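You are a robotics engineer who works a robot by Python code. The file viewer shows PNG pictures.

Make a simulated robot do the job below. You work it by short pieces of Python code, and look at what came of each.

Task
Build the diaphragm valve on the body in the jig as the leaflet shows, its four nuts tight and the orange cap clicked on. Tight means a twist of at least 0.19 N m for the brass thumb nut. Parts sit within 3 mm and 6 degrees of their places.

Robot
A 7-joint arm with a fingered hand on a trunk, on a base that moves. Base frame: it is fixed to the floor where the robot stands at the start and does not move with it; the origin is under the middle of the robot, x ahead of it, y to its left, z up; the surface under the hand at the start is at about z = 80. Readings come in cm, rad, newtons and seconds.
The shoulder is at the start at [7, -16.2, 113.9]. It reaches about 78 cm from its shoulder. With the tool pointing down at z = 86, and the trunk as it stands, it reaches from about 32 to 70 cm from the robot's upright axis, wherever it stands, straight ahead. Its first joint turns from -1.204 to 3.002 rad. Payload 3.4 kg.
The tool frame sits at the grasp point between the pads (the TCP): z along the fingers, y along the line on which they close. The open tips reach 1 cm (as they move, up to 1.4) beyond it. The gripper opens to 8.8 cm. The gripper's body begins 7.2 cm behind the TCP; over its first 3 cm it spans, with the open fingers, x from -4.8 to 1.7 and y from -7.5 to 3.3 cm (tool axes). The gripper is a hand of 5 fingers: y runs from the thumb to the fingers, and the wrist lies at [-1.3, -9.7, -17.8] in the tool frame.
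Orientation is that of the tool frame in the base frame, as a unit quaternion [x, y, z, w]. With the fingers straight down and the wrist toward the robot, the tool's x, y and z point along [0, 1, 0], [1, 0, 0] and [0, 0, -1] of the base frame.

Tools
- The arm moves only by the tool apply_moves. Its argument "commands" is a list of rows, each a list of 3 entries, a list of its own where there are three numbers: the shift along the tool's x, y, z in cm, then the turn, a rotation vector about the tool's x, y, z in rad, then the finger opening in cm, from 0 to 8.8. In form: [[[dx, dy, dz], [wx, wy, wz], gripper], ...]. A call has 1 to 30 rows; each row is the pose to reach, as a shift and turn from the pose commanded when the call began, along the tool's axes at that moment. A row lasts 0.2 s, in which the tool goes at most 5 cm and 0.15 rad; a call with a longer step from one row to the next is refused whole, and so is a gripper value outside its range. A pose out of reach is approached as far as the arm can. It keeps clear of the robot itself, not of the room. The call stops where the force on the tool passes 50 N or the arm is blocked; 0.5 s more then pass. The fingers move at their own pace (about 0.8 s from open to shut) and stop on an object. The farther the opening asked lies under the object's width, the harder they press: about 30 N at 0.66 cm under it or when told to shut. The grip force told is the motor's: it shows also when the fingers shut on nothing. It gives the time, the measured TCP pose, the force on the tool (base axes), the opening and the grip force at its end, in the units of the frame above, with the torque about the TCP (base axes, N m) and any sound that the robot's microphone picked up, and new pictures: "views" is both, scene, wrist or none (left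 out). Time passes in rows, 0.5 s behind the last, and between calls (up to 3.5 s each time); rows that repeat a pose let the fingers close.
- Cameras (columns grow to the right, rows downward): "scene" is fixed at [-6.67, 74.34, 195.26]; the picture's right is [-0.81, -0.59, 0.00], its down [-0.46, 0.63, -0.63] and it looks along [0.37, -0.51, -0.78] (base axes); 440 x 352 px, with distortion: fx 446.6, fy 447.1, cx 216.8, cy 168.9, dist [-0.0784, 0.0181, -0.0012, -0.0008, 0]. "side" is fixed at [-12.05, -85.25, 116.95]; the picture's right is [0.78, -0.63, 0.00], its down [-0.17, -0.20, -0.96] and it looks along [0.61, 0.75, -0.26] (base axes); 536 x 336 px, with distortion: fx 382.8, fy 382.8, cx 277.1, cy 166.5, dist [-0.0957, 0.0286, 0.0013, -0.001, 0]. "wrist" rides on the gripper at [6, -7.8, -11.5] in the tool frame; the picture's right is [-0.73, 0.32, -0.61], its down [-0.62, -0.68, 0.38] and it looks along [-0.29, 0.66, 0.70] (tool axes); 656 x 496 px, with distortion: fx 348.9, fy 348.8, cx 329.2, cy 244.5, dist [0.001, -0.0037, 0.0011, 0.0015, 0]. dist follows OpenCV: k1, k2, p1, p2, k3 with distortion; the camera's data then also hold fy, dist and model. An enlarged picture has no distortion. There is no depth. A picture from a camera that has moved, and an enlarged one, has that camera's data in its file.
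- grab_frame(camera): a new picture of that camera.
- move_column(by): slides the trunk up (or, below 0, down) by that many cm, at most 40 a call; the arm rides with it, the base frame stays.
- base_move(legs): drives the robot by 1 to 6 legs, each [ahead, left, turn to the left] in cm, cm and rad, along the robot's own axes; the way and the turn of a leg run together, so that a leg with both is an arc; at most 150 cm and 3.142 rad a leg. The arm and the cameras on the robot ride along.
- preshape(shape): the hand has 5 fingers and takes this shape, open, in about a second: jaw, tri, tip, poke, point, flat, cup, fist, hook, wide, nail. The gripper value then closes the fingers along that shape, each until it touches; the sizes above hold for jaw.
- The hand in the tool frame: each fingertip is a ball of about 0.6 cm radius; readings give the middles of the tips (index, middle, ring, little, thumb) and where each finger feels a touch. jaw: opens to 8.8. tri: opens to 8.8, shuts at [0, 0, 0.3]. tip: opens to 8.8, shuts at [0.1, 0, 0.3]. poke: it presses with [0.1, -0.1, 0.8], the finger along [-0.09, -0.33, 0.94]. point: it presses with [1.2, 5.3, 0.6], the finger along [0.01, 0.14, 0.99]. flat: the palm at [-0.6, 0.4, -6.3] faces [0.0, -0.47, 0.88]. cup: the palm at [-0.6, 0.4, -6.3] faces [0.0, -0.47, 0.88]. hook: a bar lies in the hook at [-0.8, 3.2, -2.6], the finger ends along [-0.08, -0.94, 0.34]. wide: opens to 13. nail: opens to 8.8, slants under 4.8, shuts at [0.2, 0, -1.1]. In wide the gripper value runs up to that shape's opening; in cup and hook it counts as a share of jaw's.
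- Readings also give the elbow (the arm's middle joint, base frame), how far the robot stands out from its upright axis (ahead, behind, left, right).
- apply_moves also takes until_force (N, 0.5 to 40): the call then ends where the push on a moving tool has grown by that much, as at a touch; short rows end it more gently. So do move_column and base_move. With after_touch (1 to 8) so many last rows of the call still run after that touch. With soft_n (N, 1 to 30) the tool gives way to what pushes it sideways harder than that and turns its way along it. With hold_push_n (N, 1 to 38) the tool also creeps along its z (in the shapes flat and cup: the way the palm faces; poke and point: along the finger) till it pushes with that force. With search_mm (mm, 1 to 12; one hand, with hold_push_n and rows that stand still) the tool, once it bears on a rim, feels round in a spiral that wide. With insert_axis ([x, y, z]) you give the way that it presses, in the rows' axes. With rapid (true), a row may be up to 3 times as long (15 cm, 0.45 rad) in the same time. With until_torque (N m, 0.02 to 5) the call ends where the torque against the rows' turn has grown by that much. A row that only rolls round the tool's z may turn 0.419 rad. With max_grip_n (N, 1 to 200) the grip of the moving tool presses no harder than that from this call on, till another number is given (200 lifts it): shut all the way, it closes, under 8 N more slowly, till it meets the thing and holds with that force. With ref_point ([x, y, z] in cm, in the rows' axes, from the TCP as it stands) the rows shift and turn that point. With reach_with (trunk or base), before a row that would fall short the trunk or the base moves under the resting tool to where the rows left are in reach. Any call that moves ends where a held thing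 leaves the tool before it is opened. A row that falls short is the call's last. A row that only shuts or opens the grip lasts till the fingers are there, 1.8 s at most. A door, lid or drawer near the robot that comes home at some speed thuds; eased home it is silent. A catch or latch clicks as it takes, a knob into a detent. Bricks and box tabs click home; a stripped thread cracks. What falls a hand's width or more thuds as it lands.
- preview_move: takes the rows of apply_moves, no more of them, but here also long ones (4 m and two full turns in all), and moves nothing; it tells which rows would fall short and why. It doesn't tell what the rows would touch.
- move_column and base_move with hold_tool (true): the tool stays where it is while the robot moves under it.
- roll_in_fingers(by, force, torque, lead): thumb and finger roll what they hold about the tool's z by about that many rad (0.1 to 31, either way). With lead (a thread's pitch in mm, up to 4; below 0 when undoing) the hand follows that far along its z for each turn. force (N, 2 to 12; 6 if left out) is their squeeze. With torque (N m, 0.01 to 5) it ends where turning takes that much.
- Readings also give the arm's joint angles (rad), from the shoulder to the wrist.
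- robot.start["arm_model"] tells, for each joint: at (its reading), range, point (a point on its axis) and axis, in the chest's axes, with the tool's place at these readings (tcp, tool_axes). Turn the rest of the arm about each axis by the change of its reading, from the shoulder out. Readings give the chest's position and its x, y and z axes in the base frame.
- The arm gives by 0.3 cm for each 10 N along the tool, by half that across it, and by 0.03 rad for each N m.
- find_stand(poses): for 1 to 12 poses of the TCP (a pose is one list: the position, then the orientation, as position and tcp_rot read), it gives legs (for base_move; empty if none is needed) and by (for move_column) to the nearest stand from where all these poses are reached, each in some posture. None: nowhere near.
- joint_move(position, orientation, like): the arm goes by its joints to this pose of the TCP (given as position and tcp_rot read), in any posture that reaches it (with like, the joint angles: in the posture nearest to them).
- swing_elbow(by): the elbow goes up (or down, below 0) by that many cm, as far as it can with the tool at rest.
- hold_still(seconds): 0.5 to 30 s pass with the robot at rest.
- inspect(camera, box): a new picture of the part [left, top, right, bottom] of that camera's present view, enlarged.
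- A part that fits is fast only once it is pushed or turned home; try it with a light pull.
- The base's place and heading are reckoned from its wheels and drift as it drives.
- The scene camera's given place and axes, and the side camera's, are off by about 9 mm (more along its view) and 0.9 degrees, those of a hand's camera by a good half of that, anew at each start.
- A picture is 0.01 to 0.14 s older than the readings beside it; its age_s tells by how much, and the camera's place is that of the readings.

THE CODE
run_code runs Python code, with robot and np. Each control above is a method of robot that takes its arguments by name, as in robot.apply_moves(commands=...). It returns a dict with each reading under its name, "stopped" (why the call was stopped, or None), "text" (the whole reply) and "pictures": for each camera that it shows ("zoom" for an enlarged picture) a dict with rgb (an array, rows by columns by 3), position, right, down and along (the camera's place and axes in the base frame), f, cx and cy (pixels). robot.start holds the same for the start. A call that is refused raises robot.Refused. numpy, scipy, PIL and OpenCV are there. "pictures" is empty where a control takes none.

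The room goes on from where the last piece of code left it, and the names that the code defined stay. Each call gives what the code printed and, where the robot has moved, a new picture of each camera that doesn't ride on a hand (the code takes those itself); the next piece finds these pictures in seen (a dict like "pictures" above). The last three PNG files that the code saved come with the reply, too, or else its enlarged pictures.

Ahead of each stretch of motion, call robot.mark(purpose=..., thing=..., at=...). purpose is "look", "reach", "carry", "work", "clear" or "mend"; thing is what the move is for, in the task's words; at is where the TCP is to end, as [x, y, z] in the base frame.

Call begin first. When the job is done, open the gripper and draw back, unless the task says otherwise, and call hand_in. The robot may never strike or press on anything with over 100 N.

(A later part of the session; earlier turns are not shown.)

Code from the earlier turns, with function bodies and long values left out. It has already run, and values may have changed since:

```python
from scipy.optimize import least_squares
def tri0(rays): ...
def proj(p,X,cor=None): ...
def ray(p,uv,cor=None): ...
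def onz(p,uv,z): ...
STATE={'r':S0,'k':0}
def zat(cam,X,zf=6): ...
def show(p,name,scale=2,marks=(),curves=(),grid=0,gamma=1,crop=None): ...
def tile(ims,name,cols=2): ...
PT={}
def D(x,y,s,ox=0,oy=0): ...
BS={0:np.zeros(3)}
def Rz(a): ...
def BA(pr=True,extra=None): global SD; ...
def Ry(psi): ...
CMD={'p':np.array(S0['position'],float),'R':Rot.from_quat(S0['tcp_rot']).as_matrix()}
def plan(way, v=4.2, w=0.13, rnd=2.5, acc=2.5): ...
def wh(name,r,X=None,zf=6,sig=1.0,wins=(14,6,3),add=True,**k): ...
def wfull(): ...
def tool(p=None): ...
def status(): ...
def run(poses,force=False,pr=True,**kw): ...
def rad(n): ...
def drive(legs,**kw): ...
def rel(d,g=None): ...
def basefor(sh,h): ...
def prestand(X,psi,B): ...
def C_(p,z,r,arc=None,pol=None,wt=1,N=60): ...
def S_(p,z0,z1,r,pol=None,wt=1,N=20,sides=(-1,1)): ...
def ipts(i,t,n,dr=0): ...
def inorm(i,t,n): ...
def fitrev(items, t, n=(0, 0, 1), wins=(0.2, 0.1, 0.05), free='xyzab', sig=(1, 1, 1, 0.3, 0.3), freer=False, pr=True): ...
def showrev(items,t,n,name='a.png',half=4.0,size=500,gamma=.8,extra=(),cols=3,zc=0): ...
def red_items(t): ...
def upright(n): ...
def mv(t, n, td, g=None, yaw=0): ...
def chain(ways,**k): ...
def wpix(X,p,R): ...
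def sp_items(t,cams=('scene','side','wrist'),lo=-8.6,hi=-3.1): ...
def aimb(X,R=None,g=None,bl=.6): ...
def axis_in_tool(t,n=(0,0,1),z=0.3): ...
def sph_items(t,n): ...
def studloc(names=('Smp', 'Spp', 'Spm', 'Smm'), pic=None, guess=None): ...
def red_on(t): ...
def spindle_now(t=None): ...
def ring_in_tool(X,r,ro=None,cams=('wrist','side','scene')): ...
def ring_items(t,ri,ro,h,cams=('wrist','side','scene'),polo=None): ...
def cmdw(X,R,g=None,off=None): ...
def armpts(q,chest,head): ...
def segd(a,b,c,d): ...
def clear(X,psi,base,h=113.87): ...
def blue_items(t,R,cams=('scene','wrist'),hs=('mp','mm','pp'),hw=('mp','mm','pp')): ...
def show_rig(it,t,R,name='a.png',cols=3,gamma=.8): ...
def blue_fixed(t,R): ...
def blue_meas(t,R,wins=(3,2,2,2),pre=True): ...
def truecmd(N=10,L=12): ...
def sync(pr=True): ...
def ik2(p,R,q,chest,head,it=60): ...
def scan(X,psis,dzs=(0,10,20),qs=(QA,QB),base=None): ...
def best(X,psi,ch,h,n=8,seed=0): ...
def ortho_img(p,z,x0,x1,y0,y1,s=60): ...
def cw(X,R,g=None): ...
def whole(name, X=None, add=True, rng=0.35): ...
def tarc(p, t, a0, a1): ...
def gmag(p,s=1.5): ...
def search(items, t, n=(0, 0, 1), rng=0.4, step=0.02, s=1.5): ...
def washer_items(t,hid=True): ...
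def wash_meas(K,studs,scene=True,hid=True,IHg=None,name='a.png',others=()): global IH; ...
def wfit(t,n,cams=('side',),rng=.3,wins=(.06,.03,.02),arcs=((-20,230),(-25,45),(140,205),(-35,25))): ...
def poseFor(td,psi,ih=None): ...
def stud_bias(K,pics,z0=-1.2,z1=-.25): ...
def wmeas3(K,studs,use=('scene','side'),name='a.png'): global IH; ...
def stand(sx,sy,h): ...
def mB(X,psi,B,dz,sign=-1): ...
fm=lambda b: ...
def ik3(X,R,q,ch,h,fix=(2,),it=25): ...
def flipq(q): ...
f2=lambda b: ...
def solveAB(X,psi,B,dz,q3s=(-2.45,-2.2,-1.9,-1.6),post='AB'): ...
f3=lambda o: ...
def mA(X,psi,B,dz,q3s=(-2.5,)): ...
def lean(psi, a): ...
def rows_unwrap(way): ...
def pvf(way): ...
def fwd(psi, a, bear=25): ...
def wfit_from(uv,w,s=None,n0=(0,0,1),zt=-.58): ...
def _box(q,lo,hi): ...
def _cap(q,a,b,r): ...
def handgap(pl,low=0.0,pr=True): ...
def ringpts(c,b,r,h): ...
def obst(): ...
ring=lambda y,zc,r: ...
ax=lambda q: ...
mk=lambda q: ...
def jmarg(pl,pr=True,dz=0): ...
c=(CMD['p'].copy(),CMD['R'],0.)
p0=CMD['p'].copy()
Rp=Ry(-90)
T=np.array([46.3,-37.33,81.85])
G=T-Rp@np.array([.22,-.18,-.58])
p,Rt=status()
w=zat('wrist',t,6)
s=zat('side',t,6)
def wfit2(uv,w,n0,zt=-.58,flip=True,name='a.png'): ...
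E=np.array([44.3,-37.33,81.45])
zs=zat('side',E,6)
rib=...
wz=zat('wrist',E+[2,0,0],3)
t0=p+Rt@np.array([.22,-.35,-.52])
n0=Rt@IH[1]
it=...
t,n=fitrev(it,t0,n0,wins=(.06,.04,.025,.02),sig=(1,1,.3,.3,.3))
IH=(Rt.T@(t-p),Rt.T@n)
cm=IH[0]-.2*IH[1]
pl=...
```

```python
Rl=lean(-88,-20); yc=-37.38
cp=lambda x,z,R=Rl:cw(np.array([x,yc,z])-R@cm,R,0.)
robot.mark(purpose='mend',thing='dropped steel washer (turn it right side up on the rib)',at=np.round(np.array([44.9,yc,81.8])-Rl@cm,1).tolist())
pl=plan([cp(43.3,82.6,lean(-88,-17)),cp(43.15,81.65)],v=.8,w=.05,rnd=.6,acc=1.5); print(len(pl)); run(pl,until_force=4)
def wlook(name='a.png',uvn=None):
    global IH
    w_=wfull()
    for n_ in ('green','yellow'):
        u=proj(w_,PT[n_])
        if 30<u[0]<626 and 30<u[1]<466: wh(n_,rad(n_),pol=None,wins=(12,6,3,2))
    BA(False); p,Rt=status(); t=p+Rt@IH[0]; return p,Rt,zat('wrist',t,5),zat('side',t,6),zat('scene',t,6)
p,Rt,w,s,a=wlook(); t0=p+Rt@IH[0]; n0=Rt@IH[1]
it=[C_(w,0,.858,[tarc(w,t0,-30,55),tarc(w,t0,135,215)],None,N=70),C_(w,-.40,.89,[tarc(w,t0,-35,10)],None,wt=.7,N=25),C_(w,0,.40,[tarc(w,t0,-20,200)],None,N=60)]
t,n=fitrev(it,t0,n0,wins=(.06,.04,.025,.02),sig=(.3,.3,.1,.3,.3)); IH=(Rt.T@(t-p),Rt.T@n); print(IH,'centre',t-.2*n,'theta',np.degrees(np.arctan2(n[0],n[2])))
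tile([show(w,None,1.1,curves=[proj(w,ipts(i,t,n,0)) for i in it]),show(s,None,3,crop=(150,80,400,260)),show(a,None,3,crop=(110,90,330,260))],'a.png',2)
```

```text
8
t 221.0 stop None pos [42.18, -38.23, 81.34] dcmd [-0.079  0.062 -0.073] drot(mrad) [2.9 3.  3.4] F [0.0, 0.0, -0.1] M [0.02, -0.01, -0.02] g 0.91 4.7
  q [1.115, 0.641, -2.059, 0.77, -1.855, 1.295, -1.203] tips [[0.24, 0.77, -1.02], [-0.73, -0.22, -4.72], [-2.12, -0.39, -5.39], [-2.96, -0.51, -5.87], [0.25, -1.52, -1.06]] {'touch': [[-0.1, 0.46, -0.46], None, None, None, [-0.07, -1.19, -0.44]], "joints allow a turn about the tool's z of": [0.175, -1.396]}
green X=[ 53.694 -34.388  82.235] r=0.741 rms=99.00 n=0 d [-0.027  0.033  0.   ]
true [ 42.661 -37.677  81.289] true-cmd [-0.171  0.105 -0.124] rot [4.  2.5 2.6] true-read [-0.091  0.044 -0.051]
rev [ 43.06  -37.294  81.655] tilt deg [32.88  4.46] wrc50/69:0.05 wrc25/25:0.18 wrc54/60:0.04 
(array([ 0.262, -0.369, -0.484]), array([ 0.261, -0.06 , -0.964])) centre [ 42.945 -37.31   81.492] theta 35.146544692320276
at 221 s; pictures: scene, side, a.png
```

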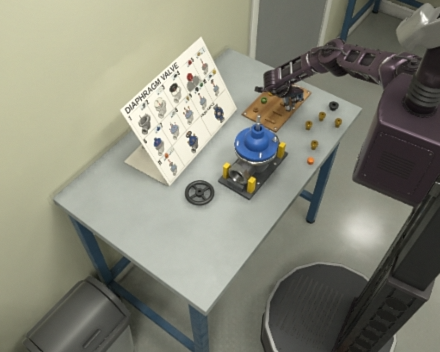

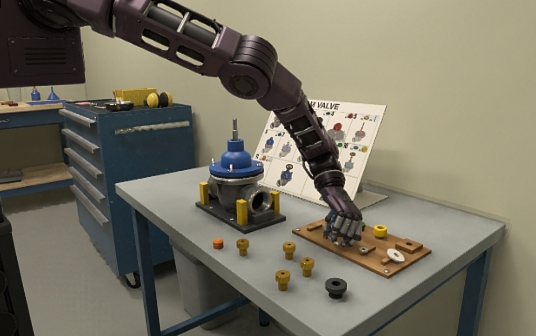

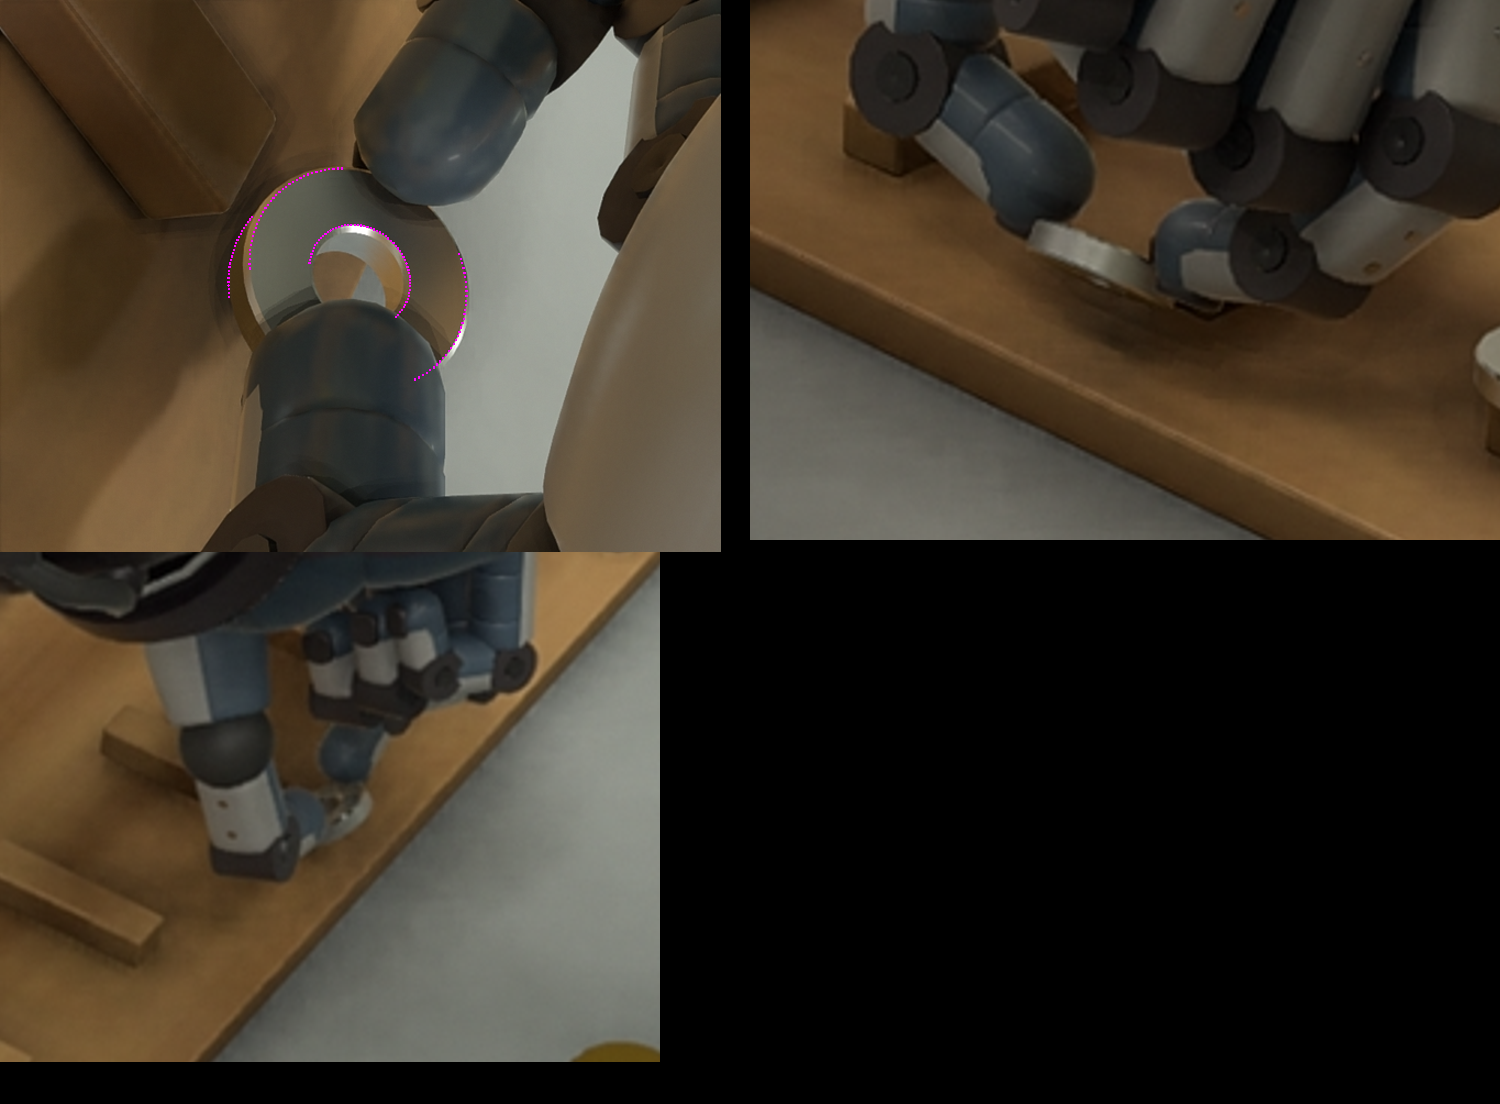

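```python
c_now=t-.2*n; Q=Rz(-BS[STATE['b']][2]); pc=CMD['p'].copy(); Rc=CMD['R']
def arcp(th):
    a=np.radians(th)
    if th<=90: x,z=44.35-.9*np.cos(a)-.2*np.sin(a),81.12+.9*np.sin(a)-.2*np.cos(a)
    else: x,z=44.35-.6*np.cos(a)-.2*np.sin(a),81.44+.6*np.sin(a)-.2*np.cos(a)
    return (pc+Q@(np.array([x,yc+.03,z])-c_now),Rc,0.)
pl=[(pc+Q@np.array([.25,0,0]),Rc,0.)]+[arcp(x) for x in (35,45,55,65,75,85)]
r=run(pl,until_force=6)
p,Rt,w,s,a=wlook(); tile([show(w,None,1.1),show(s,None,3,crop=(150,80,400,260)),show(a,None,3,crop=(110,90,330,260))],'a.png',2)
```

```text
t 222.8 stop None pos [43.53, -38.35, 82.01] dcmd [ 0.144 -0.006  0.09 ] drot(mrad) [2.5 0.7 1.5] F [0.3, 0.2, 0.1] M [0.02, 0.04, -0.03] g 0.91 5.1
  q [1.112, 0.6, -2.046, 0.672, -1.836, 1.297, -1.267] tips [[0.37, 0.85, -0.97], [-0.73, -0.22, -4.72], [-2.12, -0.39, -5.39], [-2.96, -0.51, -5.87], [0.06, -1.64, -1.13]] {'touch': [[0.03, 0.39, -0.48], None, None, None, [-0.25, -1.15, -0.44]], "joints allow a turn about the tool's z of": [0.0, -1.396]}
green X=[ 53.694 -34.414  82.235] r=0.739 rms=0.11 n=5 d [-0.027  0.007  0.   ]
yellow X=[ 53.556 -39.98   82.982] r=0.760 rms=0.18 n=80 d [-0.169 -0.051  0.   ]
true [ 44.035 -37.804  81.915] true-cmd [ 0.059  0.019 -0.006] rot [2.9 2.4 2.6] true-read [-0.085  0.024 -0.095]
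at 223 s; pictures: scene, side, a.png
```

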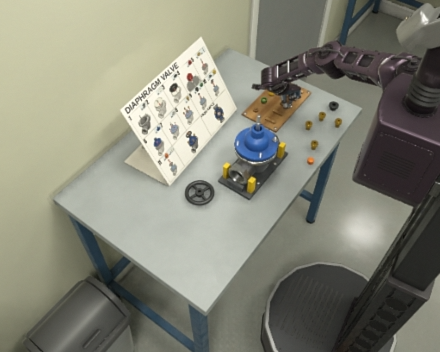

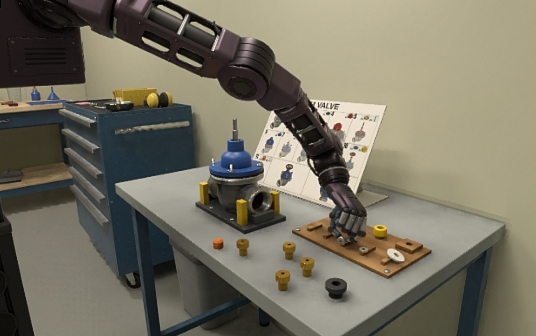

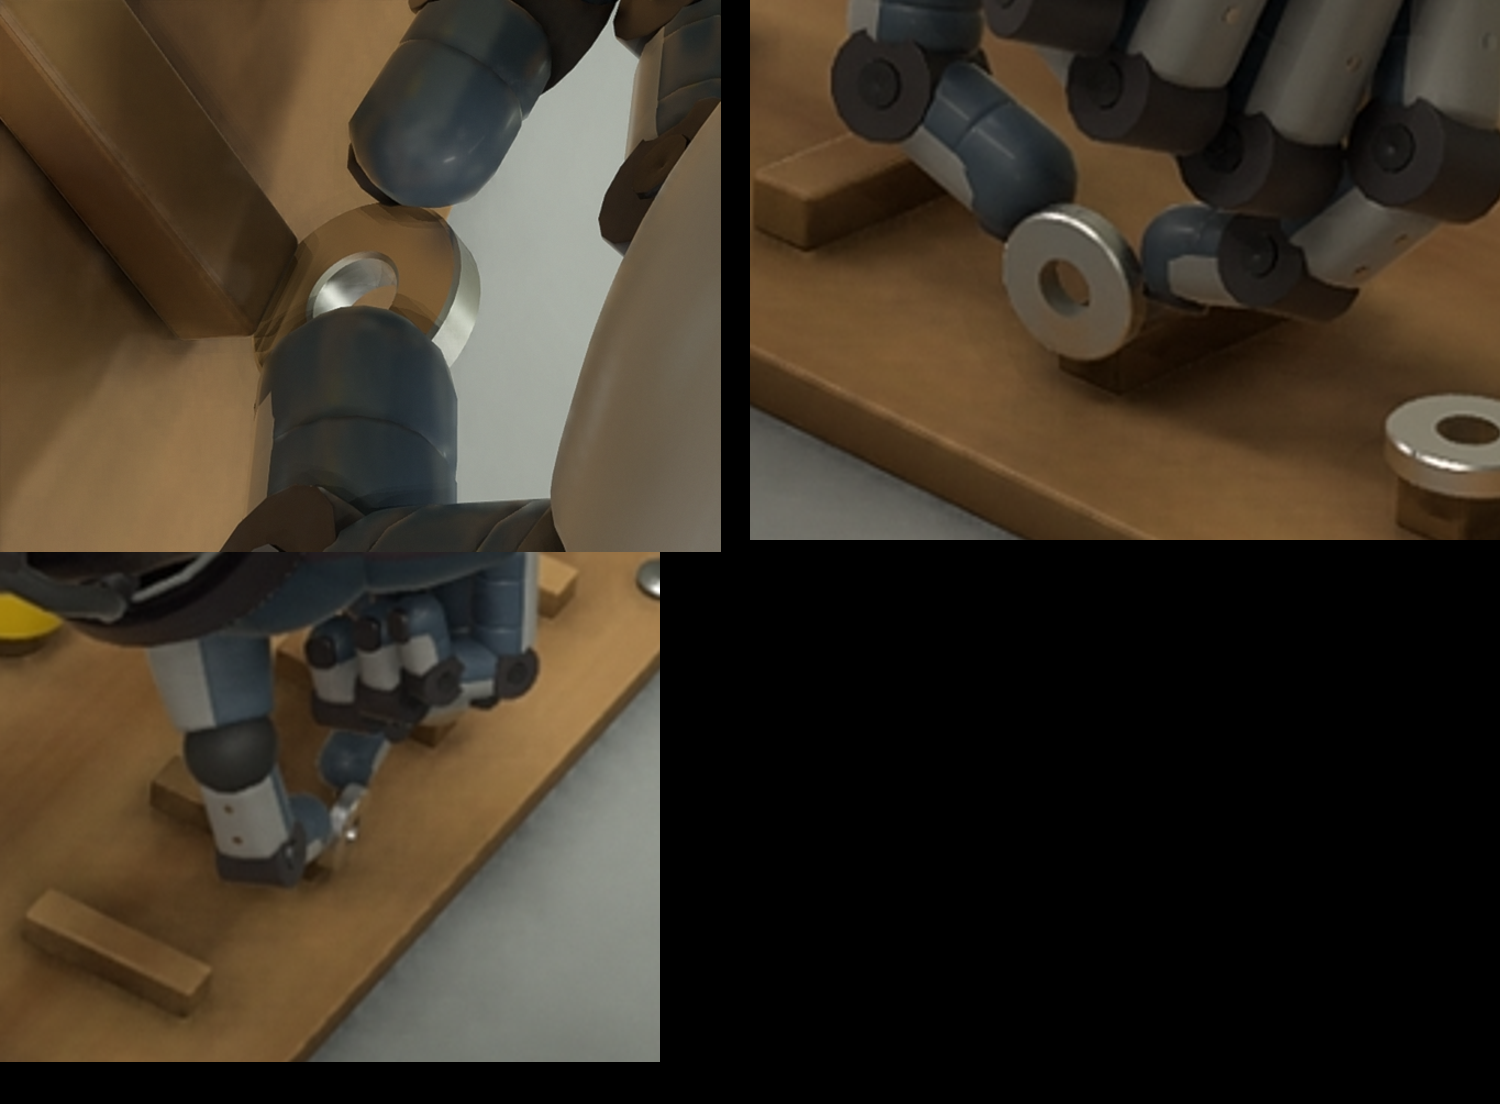

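```python
th=np.radians(95); n0=np.array([np.sin(th),0,np.cos(th)]); c0=np.array([44.2,-37.35,82.05])
def ring3(c,n,r,h,N=60):
    u=np.cross(n,[0,1,0]); u/=np.linalg.norm(u); v=np.cross(n,u); a=np.linspace(0,2*np.pi,N); return c+n*h+r*(np.cos(a)[:,None]*u+np.sin(a)[:,None]*v)
def fit_holes(uvU,uvD):
    f=lambda x:np.r_[(proj(w,x[:3]+.2*np.array([np.sin(x[3]),0,np.cos(x[3])]))-uvU)/5,proj(s,x[:3]-.2*np.array([np.sin(x[3]),0,np.cos(x[3])]))-uvD,(x[3]-th)*3]
    return least_squares(f,np.r_[c0,th]).x
x=fit_holes(D(353,288,1.1),D(1066-750+450,286+240,3)); print(x[:3],np.degrees(x[3])); c_=x[:3]; n_=np.array([np.sin(x[3]),0,np.cos(x[3])])
cv=lambda q:[proj(q,ring3(c_,n_,r_,h_)) for r_,h_ in ((.87,.2),(.87,-.2),(.4,.2),(.357,-.2))]
tile([show(w,None,1.1,curves=cv(w)),show(s,None,3,crop=(150,80,400,260),curves=cv(s))],'a.png',2); print(Rt.T@(c_-p),cm)
```

```text
[ 44.033 -37.486  82.073] 94.68185476398932
[-0.045 -0.318 -0.151] [ 0.23  -0.391 -0.336]
at 223 s; pictures: a.png
```

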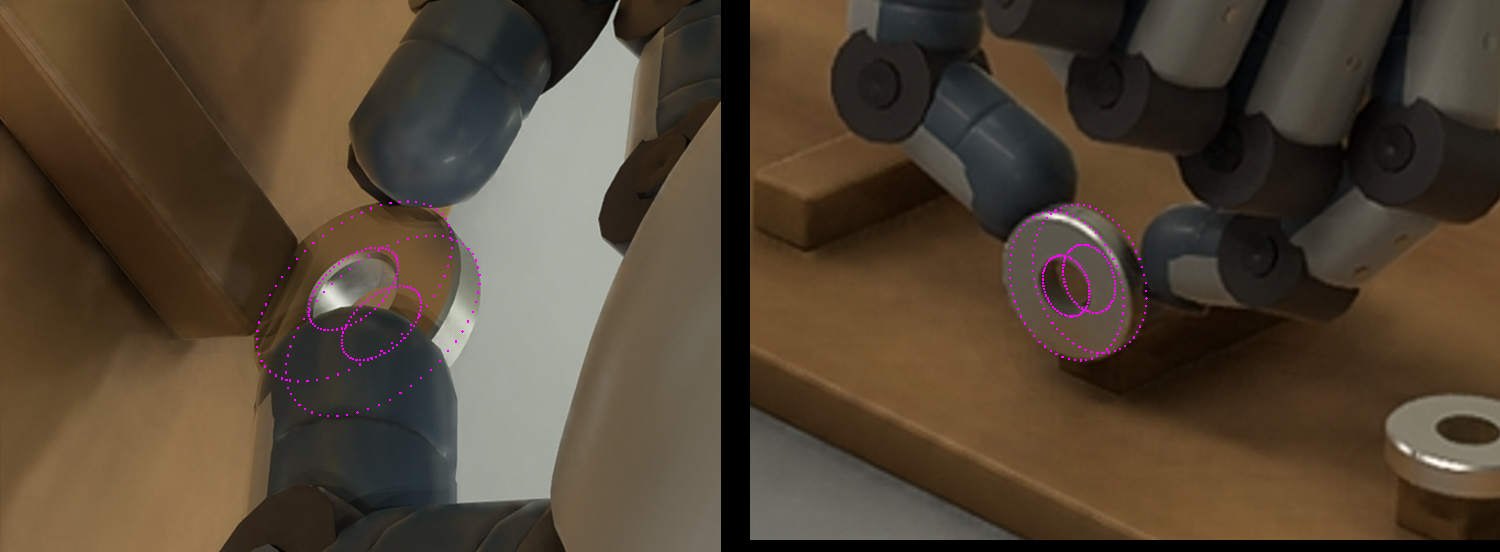

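```python
pc=CMD['p'].copy()
pl=[(pc+Q@np.array([dx,dy,dz]),Rc,0.) for dx,dy,dz in ((.22,.02,-.05),(.43,.04,-.15),(.62,.06,-.28),(.8,.08,-.42),(1.05,.08,-.52),(1.35,.08,-.55),(1.6,.08,-.55))]
r=run(pl,until_force=5)
p,Rt,w,s,a=wlook(); tile([show(w,None,1.1),show(s,None,3,crop=(150,80,400,260)),show(a,None,3,crop=(110,90,330,260))],'a.png',2)
```

```text
t 224.6 stop stopped in row 7: the held thing left the tool; the commanded pose is now the measured one pos [44.47, -38.3, 81.43] dcmd [-0.1   0.13 -0.15] drot(mrad) [0. 0. 0.] F [0.2, 1.2, -0.5] M [0.01, 0.01, 0.0] g 0.01 0.1
  q [1.066, 0.513, -2.021, 0.473, -1.803, 1.272, -1.372] tips [[0.31, 0.25, -0.96], [-0.68, -0.35, -3.98], [-2.1, -0.57, -4.64], [-3.04, -0.69, -5.18], [0.2, -0.72, -1.02]] {"joints allow a turn about the tool's z of": [0.0, -1.396], 'stopped in row 7': 'the held thing left the tool; the commanded pose is now the measured one'}
green X=[ 53.691 -34.431  82.239] r=0.746 rms=0.31 n=80 d [-0.025 -0.001  0.   ]
yellow X=[ 53.691 -39.906  82.987] r=0.755 rms=0.18 n=80 d [-0.027  0.031  0.   ]
true [ 44.99  -37.775  81.344] true-cmd [-0.176  0.122 -0.236] rot [ 3.4 -0.7 -1.1] true-read [-0.075 -0.007 -0.086]
at 225 s; pictures: scene, side, a.png
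```

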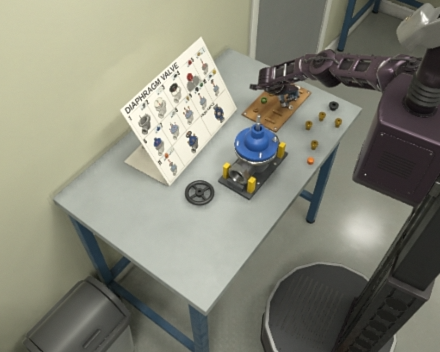

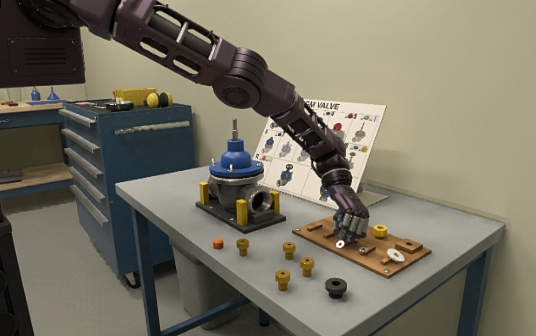

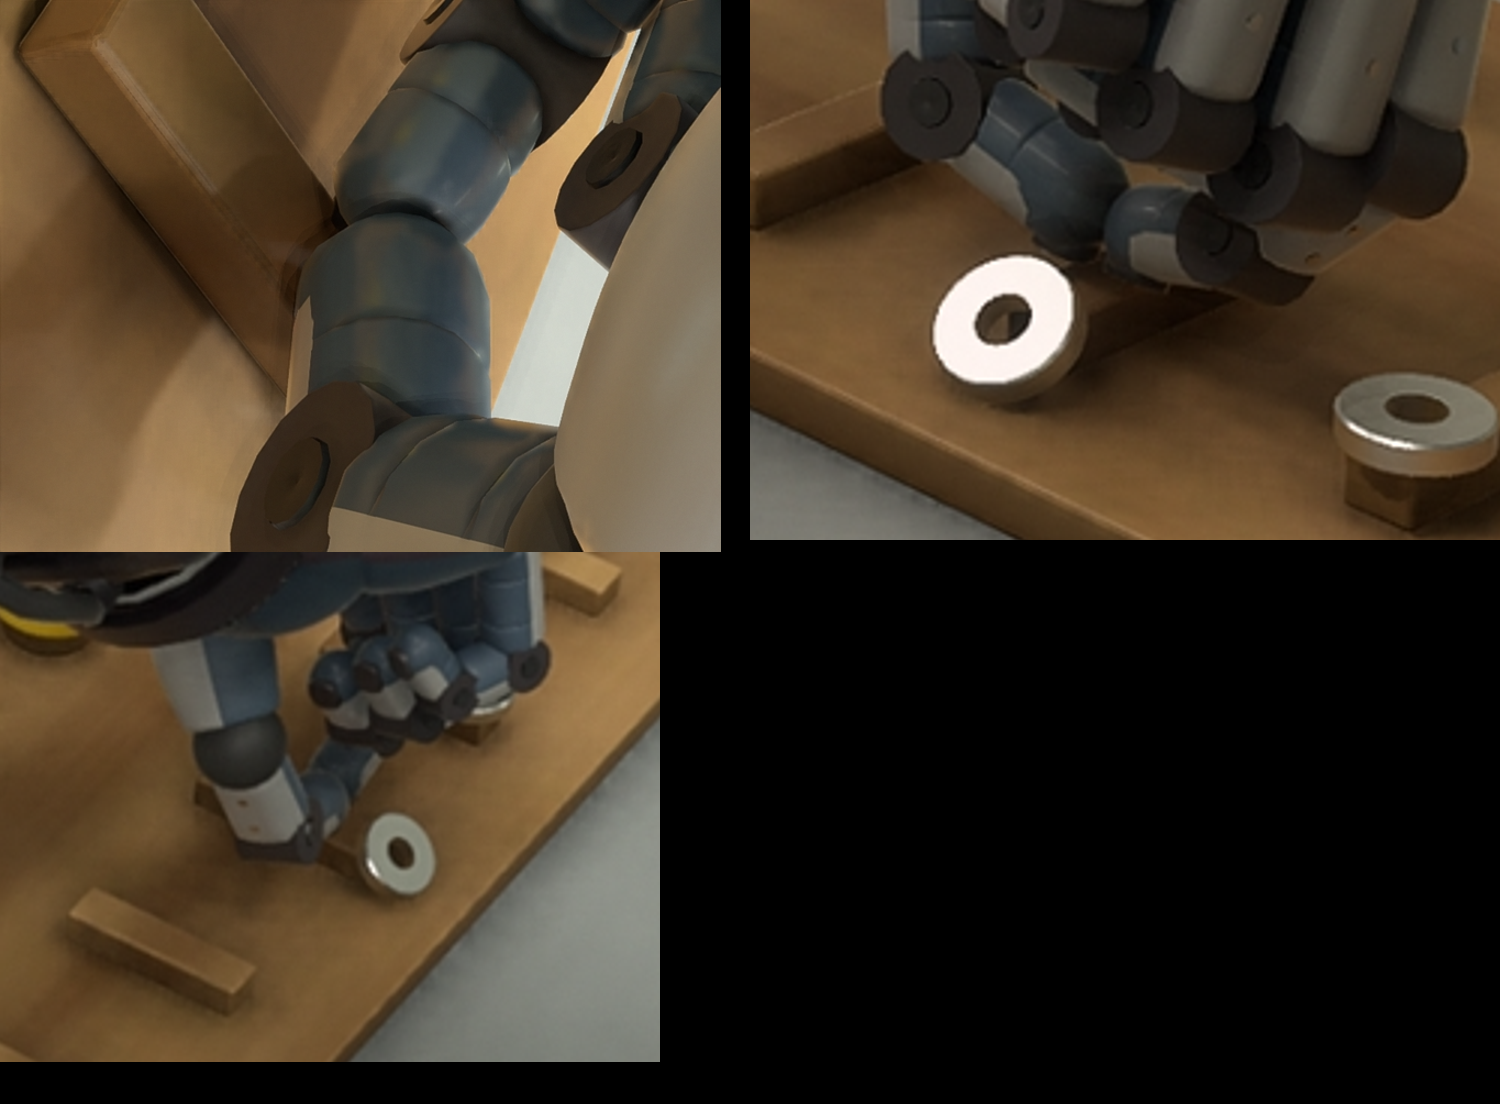

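```python
sync()
t0=tri0([ray(s,D(1003-750+450,319+240,3)),ray(a,D(401+330,852-552+270,3))])[0]; print(t0)
n0=np.array([-.64,0,.77])
it=[C_(s,0,.357,None,None,N=30),C_(s,0,.858,None,None,N=50),C_(a,0,.357,None,None,N=24),C_(a,0,.858,None,None,N=40)]
t,n=fitrev(it,t0,n0,wins=(.12,.08,.05,.04),sig=(1,1,1,.5,.5)); showrev(it,t,n,'a.png',half=1.8,size=500); Cw=t-.2*n; Nw=n.copy(); print('centre',Cw,n)
```

```text
sync [-0.137  0.147 -0.047] [ 2.9 -2.3 -1.1] 0.009 12
[ 43.634 -37.507  81.46 ]
rev [ 43.638 -37.496  81.447] tilt deg [-34.77  -0.31] sic30/30:0.17 sic50/50:0.16 scc24/24:0.23 scc36/40:0.18 
centre [ 43.759 -37.495  81.288] [-0.607 -0.005  0.795]
at 225 s; pictures: scene, side, a.png
```

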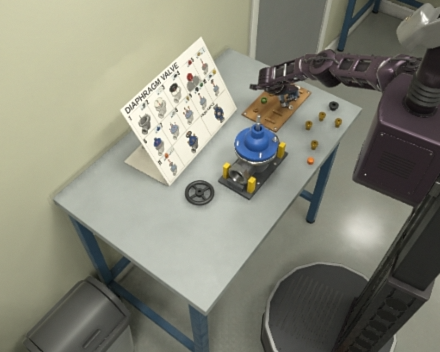

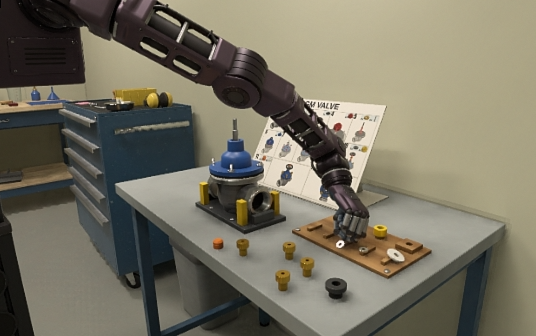

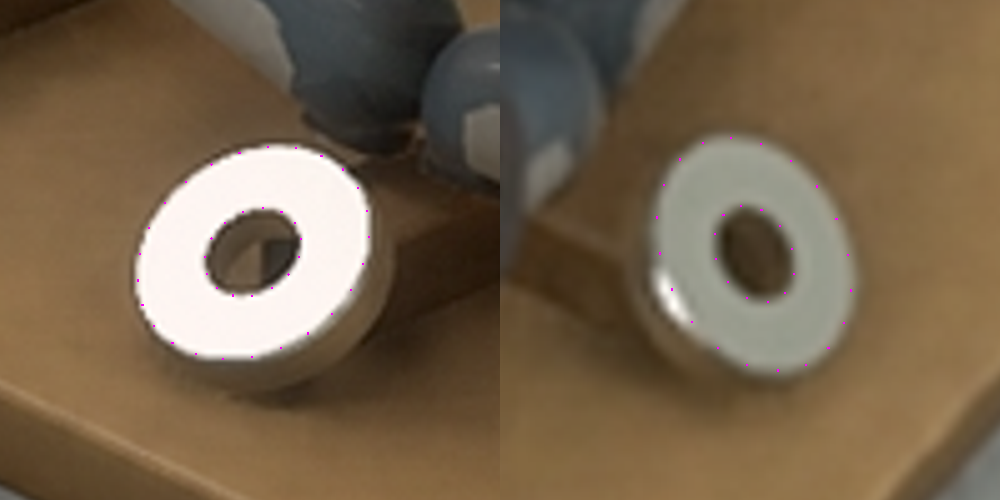

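```python
Rp=Ry(-90); G=np.array([43.68,-37.6,80.15])
robot.mark(purpose='mend',thing='dropped steel washer (lay it on the rib)',at=[43.7,-37.6,80.4])
pl=chain([([cw([44.7,-37.7,82.2],lean(-89,-12),2.8),cw(G+[0,0,1.7],Rp,2.8)],dict(v=.6,w=.06,rnd=.5,acc=1.5)),([cw(G,Rp,2.8)],dict(v=.3,acc=1))]); print([round(x[2],1) for x in pl])
r=run(pl,until_force=3)
p,Rt,w,s,a=wlook(); print('centre in tool',Rt.T@(Cw-p))
cv=lambda q:[proj(q,ring3(Cw,Nw,r_,h_)) for r_,h_ in ((.86,.2),(.357,.2))]
tile([show(w,None,1.1,curves=cv(w)),show(s,None,3,crop=(150,80,400,260),curves=cv(s)),show(a,None,3,crop=(110,90,330,260))],'a.png',2)
```

```text
[0.7, 1.8, 2.7, 2.8, 2.8, 2.8, 2.8, 2.8, 2.8, 2.8, 2.8, 2.8, 2.8]
t 227.5 stop None pos [43.25, -38.1, 80.43] dcmd [0.163 0.017 0.28 ] drot(mrad) [-0.  -2.  -3.5] F [-1.6, -0.4, 3.6] M [0.0, -0.01, -0.01] g 2.7 0.0
  q [1.136, 0.787, -2.094, 1.098, -2.121, 1.115, -0.686] tips [[0.21, 1.93, -1.18], [-0.63, -0.29, -3.94], [-2.1, -0.57, -4.64], [-3.1, -0.68, -5.17], [0.17, -1.94, -1.11]] {'touch': [[0.44, 1.66, -0.5], None, None, None, None], "joints allow a turn about the tool's z of": [0.698, -1.047]}
green X=[ 53.786 -34.425  82.237] r=0.749 rms=0.28 n=59 d [0.07 0.01 0.  ]
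yellow X=[ 53.785 -39.938  82.986] r=0.760 rms=0.20 n=80 d [0.067 0.003 0.   ]
true [ 43.77  -37.603  80.275] true-cmd [ 0.094 -0.003  0.125] rot [-1.   2.9 -4.3] true-read [-0.069 -0.022 -0.155]
centre in tool [-0.014 -0.107 -1.013]
at 227 s; pictures: scene, side, a.png
```

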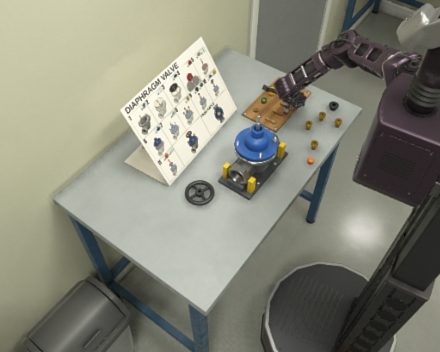

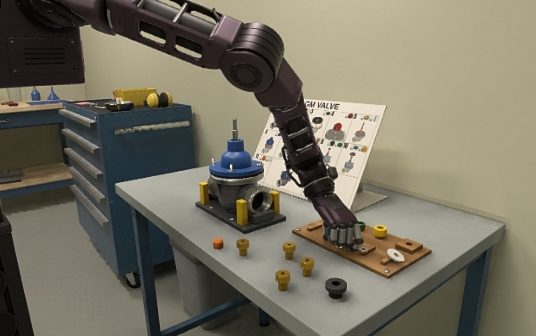

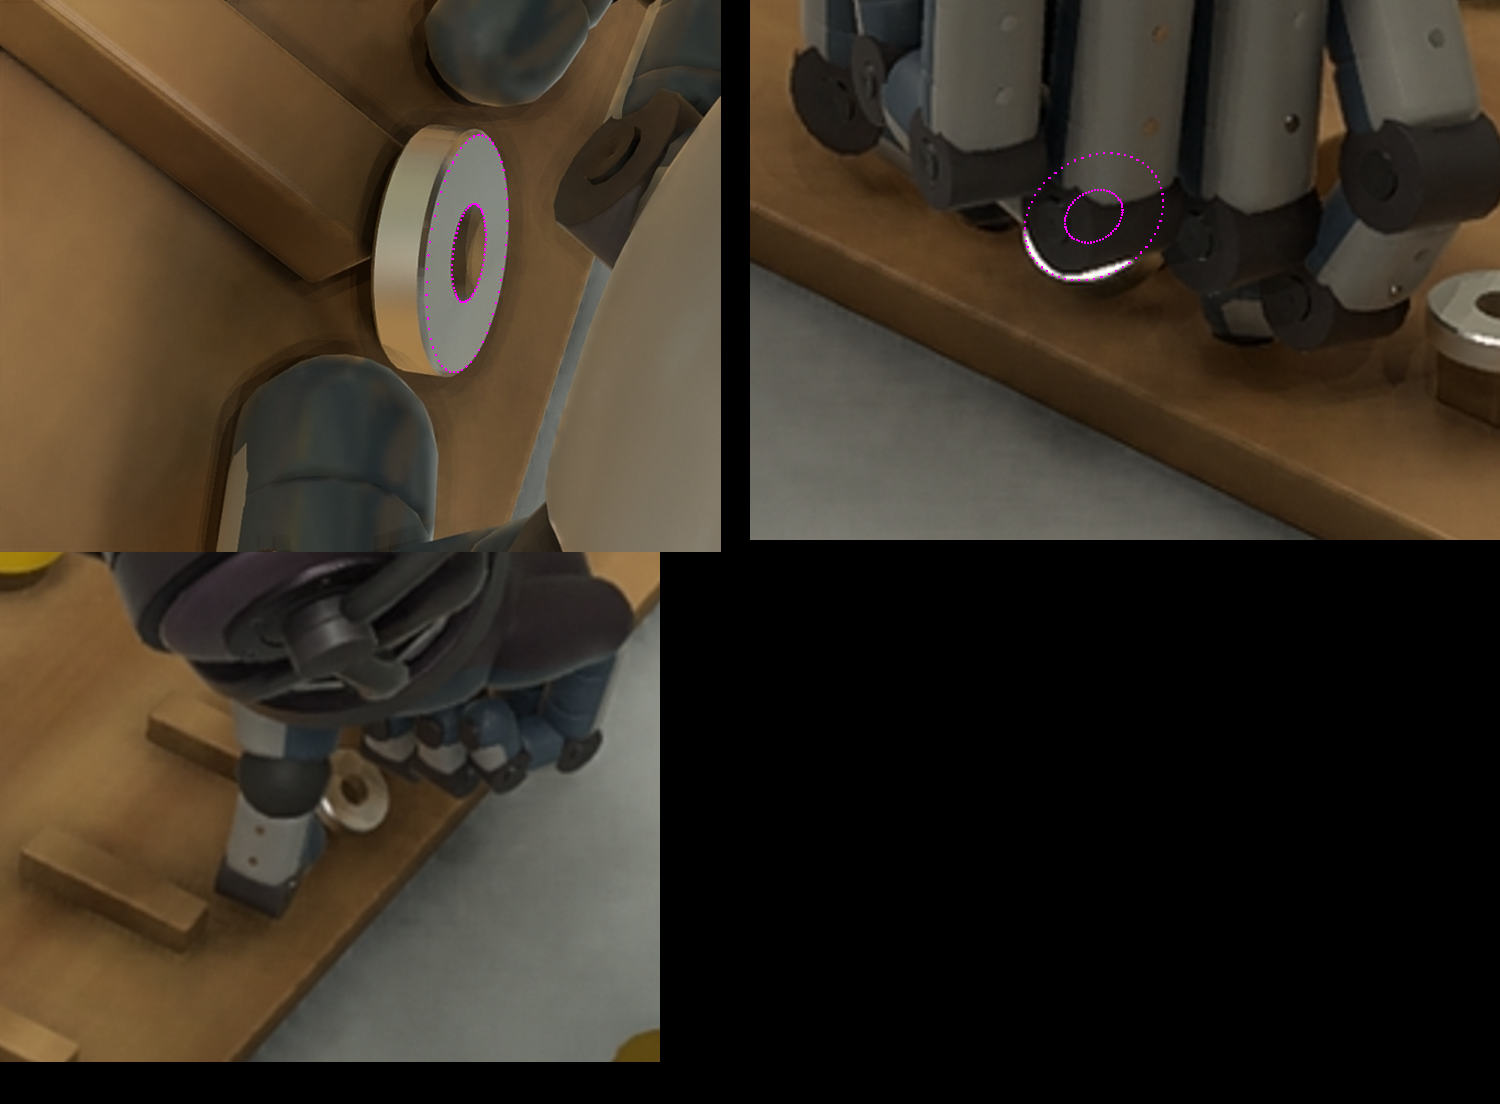

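```python
p0=CMD['p']+[0,0,.08]
r=run([(p0,CMD['R'],2.8),(p0,CMD['R'],0.),(p0,CMD['R'],0.)],max_grip_n=5)
assert r['grip_width']>.8
pl=plan([(p0+[0,0,1.15],CMD['R'],0.),(p0+Q@np.array([2.4,.12,1.15]),CMD['R'],0.)],v=.7,rnd=.5,acc=1.5); r=run(pl,until_force=4)
p,Rt,w,s,a=wlook(); tile([show(w,None,1.1,grid=50),show(s,None,3,crop=(150,80,400,260)),show(a,None,3,crop=(110,90,330,260))],'a.png',2)
```

```text
t 228.5 stop None pos [43.25, -38.3, 80.4] dcmd [ 0.163 -0.183  0.17 ] drot(mrad) [-0.  -2.  -3.5] F [0.2, -1.2, 2.0] M [-0.01, -0.01, 0.03] g 1.35 4.8
  q [1.136, 0.787, -2.094, 1.1, -2.122, 1.114, -0.686] tips [[0.13, 1.09, -1.01], [-0.63, -0.29, -3.94], [-2.1, -0.57, -4.64], [-3.1, -0.68, -5.17], [0.12, -1.55, -1.1]] {'mean force': [0.03, -1.59, 4.18], 'touch': [[0.38, 0.7, -0.76], None, None, None, [0.11, -1.05, -0.97]], "joints allow a turn about the tool's z of": [0.698, -1.047]}
t 229.7 stop stopped in row 3: the held thing left the tool; the commanded pose is now the measured one pos [43.19, -38.18, 81.13] dcmd [-0.1   0.13 -0.15] drot(mrad) [0. 0. 0.] F [0.1, 0.0, 0.0] M [0.01, 0.0, 0.01] g 0.41 4.3
  q [1.157, 0.806, -2.094, 1.138, -2.128, 1.134, -0.684] tips [[0.26, 0.46, -1.22], [-0.69, -0.22, -4.75], [-2.06, -0.58, -5.33], [-2.97, -0.51, -5.68], [0.23, -0.81, -1.32]] {"joints allow a turn about the tool's z of": [0.698, -1.047], 'stopped in row 3': 'the held thing left the tool; the commanded pose is now the measured one'}
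green X=[ 53.768 -34.407  82.238] r=0.745 rms=0.25 n=62 d [0.05  0.025 0.   ]
yellow X=[ 53.768 -39.885  82.986] r=0.756 rms=0.17 n=80 d [0.048 0.055 0.   ]
true [ 43.845 -37.608  81.014] true-cmd [-0.032  0.182 -0.266] rot [-1.3  3.1 -0.1] true-read [ 0.069  0.053 -0.116]
at 230 s; pictures: scene, side, a.png
```

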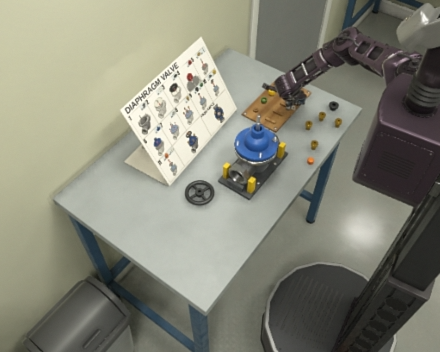

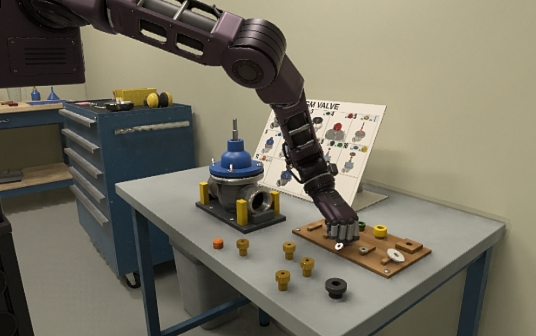

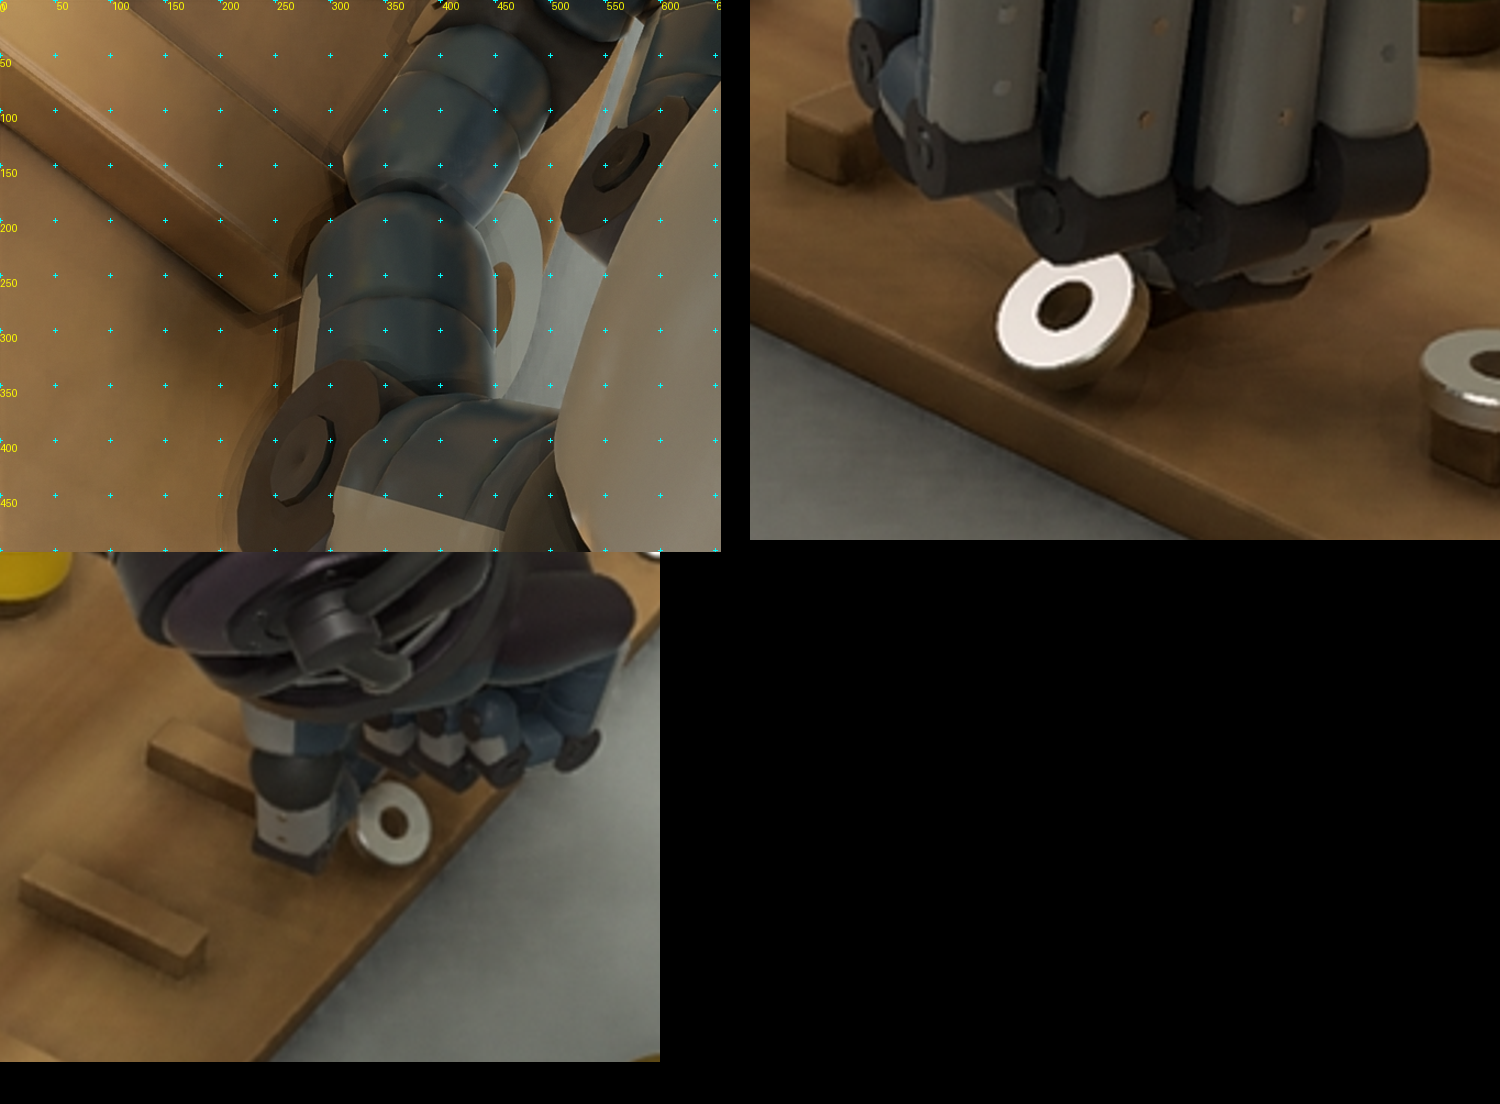

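```python
sync()
t0=tri0([ray(s,D(1064-750+450,306+240,3)),ray(a,D(394+330,822-552+270,3))])[0]
it=[C_(s,0,.357,None,None,N=30),C_(s,0,.858,[(-100,100)],None,N=50),C_(a,0,.357,None,None,N=24),C_(a,0,.858,None,None,N=40)]
t,n=fitrev(it,t0,Nw,wins=(.12,.08,.05,.04),sig=(1,1,1,.5,.5)); Cw=t-.2*n; print(Cw,n)
Rp=Ry(-90); y0=Cw[1]-.2
pl=chain([([cw([44.3,y0,81.85],Rp,0.),cw([45.1,y0,81.7],Rp,0.),cw([45.1,y0,81.4],Rp,0.)],dict(v=.45,rnd=.3,acc=1)),([cw([43.7,y0,81.35],Rp,0.),cw([43.55,y0,80.95],Rp,0.)],dict(v=.3,rnd=.2,acc=1))]); print(len(pl))
r=run(pl,until_force=4)
p,Rt,w,s,a=wlook(); tile([show(w,None,1.1,grid=50),show(s,None,3,crop=(150,80,400,260)),show(a,None,3,crop=(110,90,330,260))],'a.png',2)
```

```text
sync [-0.022  0.206 -0.629] [-2.9 -0.8  1.7] 0.024 16
rev [ 42.874 -37.843  81.445] tilt deg [-32.79   6.83] sic30/30:0.20 sic46/50:0.07 scc24/24:0.27 scc37/40:0.26 
[ 42.988 -37.867  81.282] [-0.572  0.119  0.811]
13
t 233.1 stop None pos [43.07, -38.66, 81.33] dcmd [ 0.11  -0.076  0.38 ] drot(mrad) [ 2.  -0.   0.5] F [-0.8, 0.8, 0.6] M [-0.01, 0.0, -0.05] g 0.0 5.1
  q [1.161, 0.826, -2.094, 1.155, -2.136, 1.134, -0.684] tips [[0.42, 0.27, -1.12], [-0.74, -0.12, -4.84], [-2.12, -0.38, -5.41], [-3.06, -0.56, -5.73], [0.24, -0.61, -1.2]] {"joints allow a turn about the tool's z of": [0.698, -1.047]}
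yellow X=[ 53.79  -40.082  82.985] r=0.764 rms=0.19 n=80 d [ 0.067 -0.143  0.   ]
true [ 43.571 -38.101  81.23 ] true-cmd [ 0.021 -0.039  0.28 ] rot [ 1.9  2.3 -0.1] true-read [-0.089  0.036 -0.1  ]
at 233 s; pictures: scene, side, a.png
```

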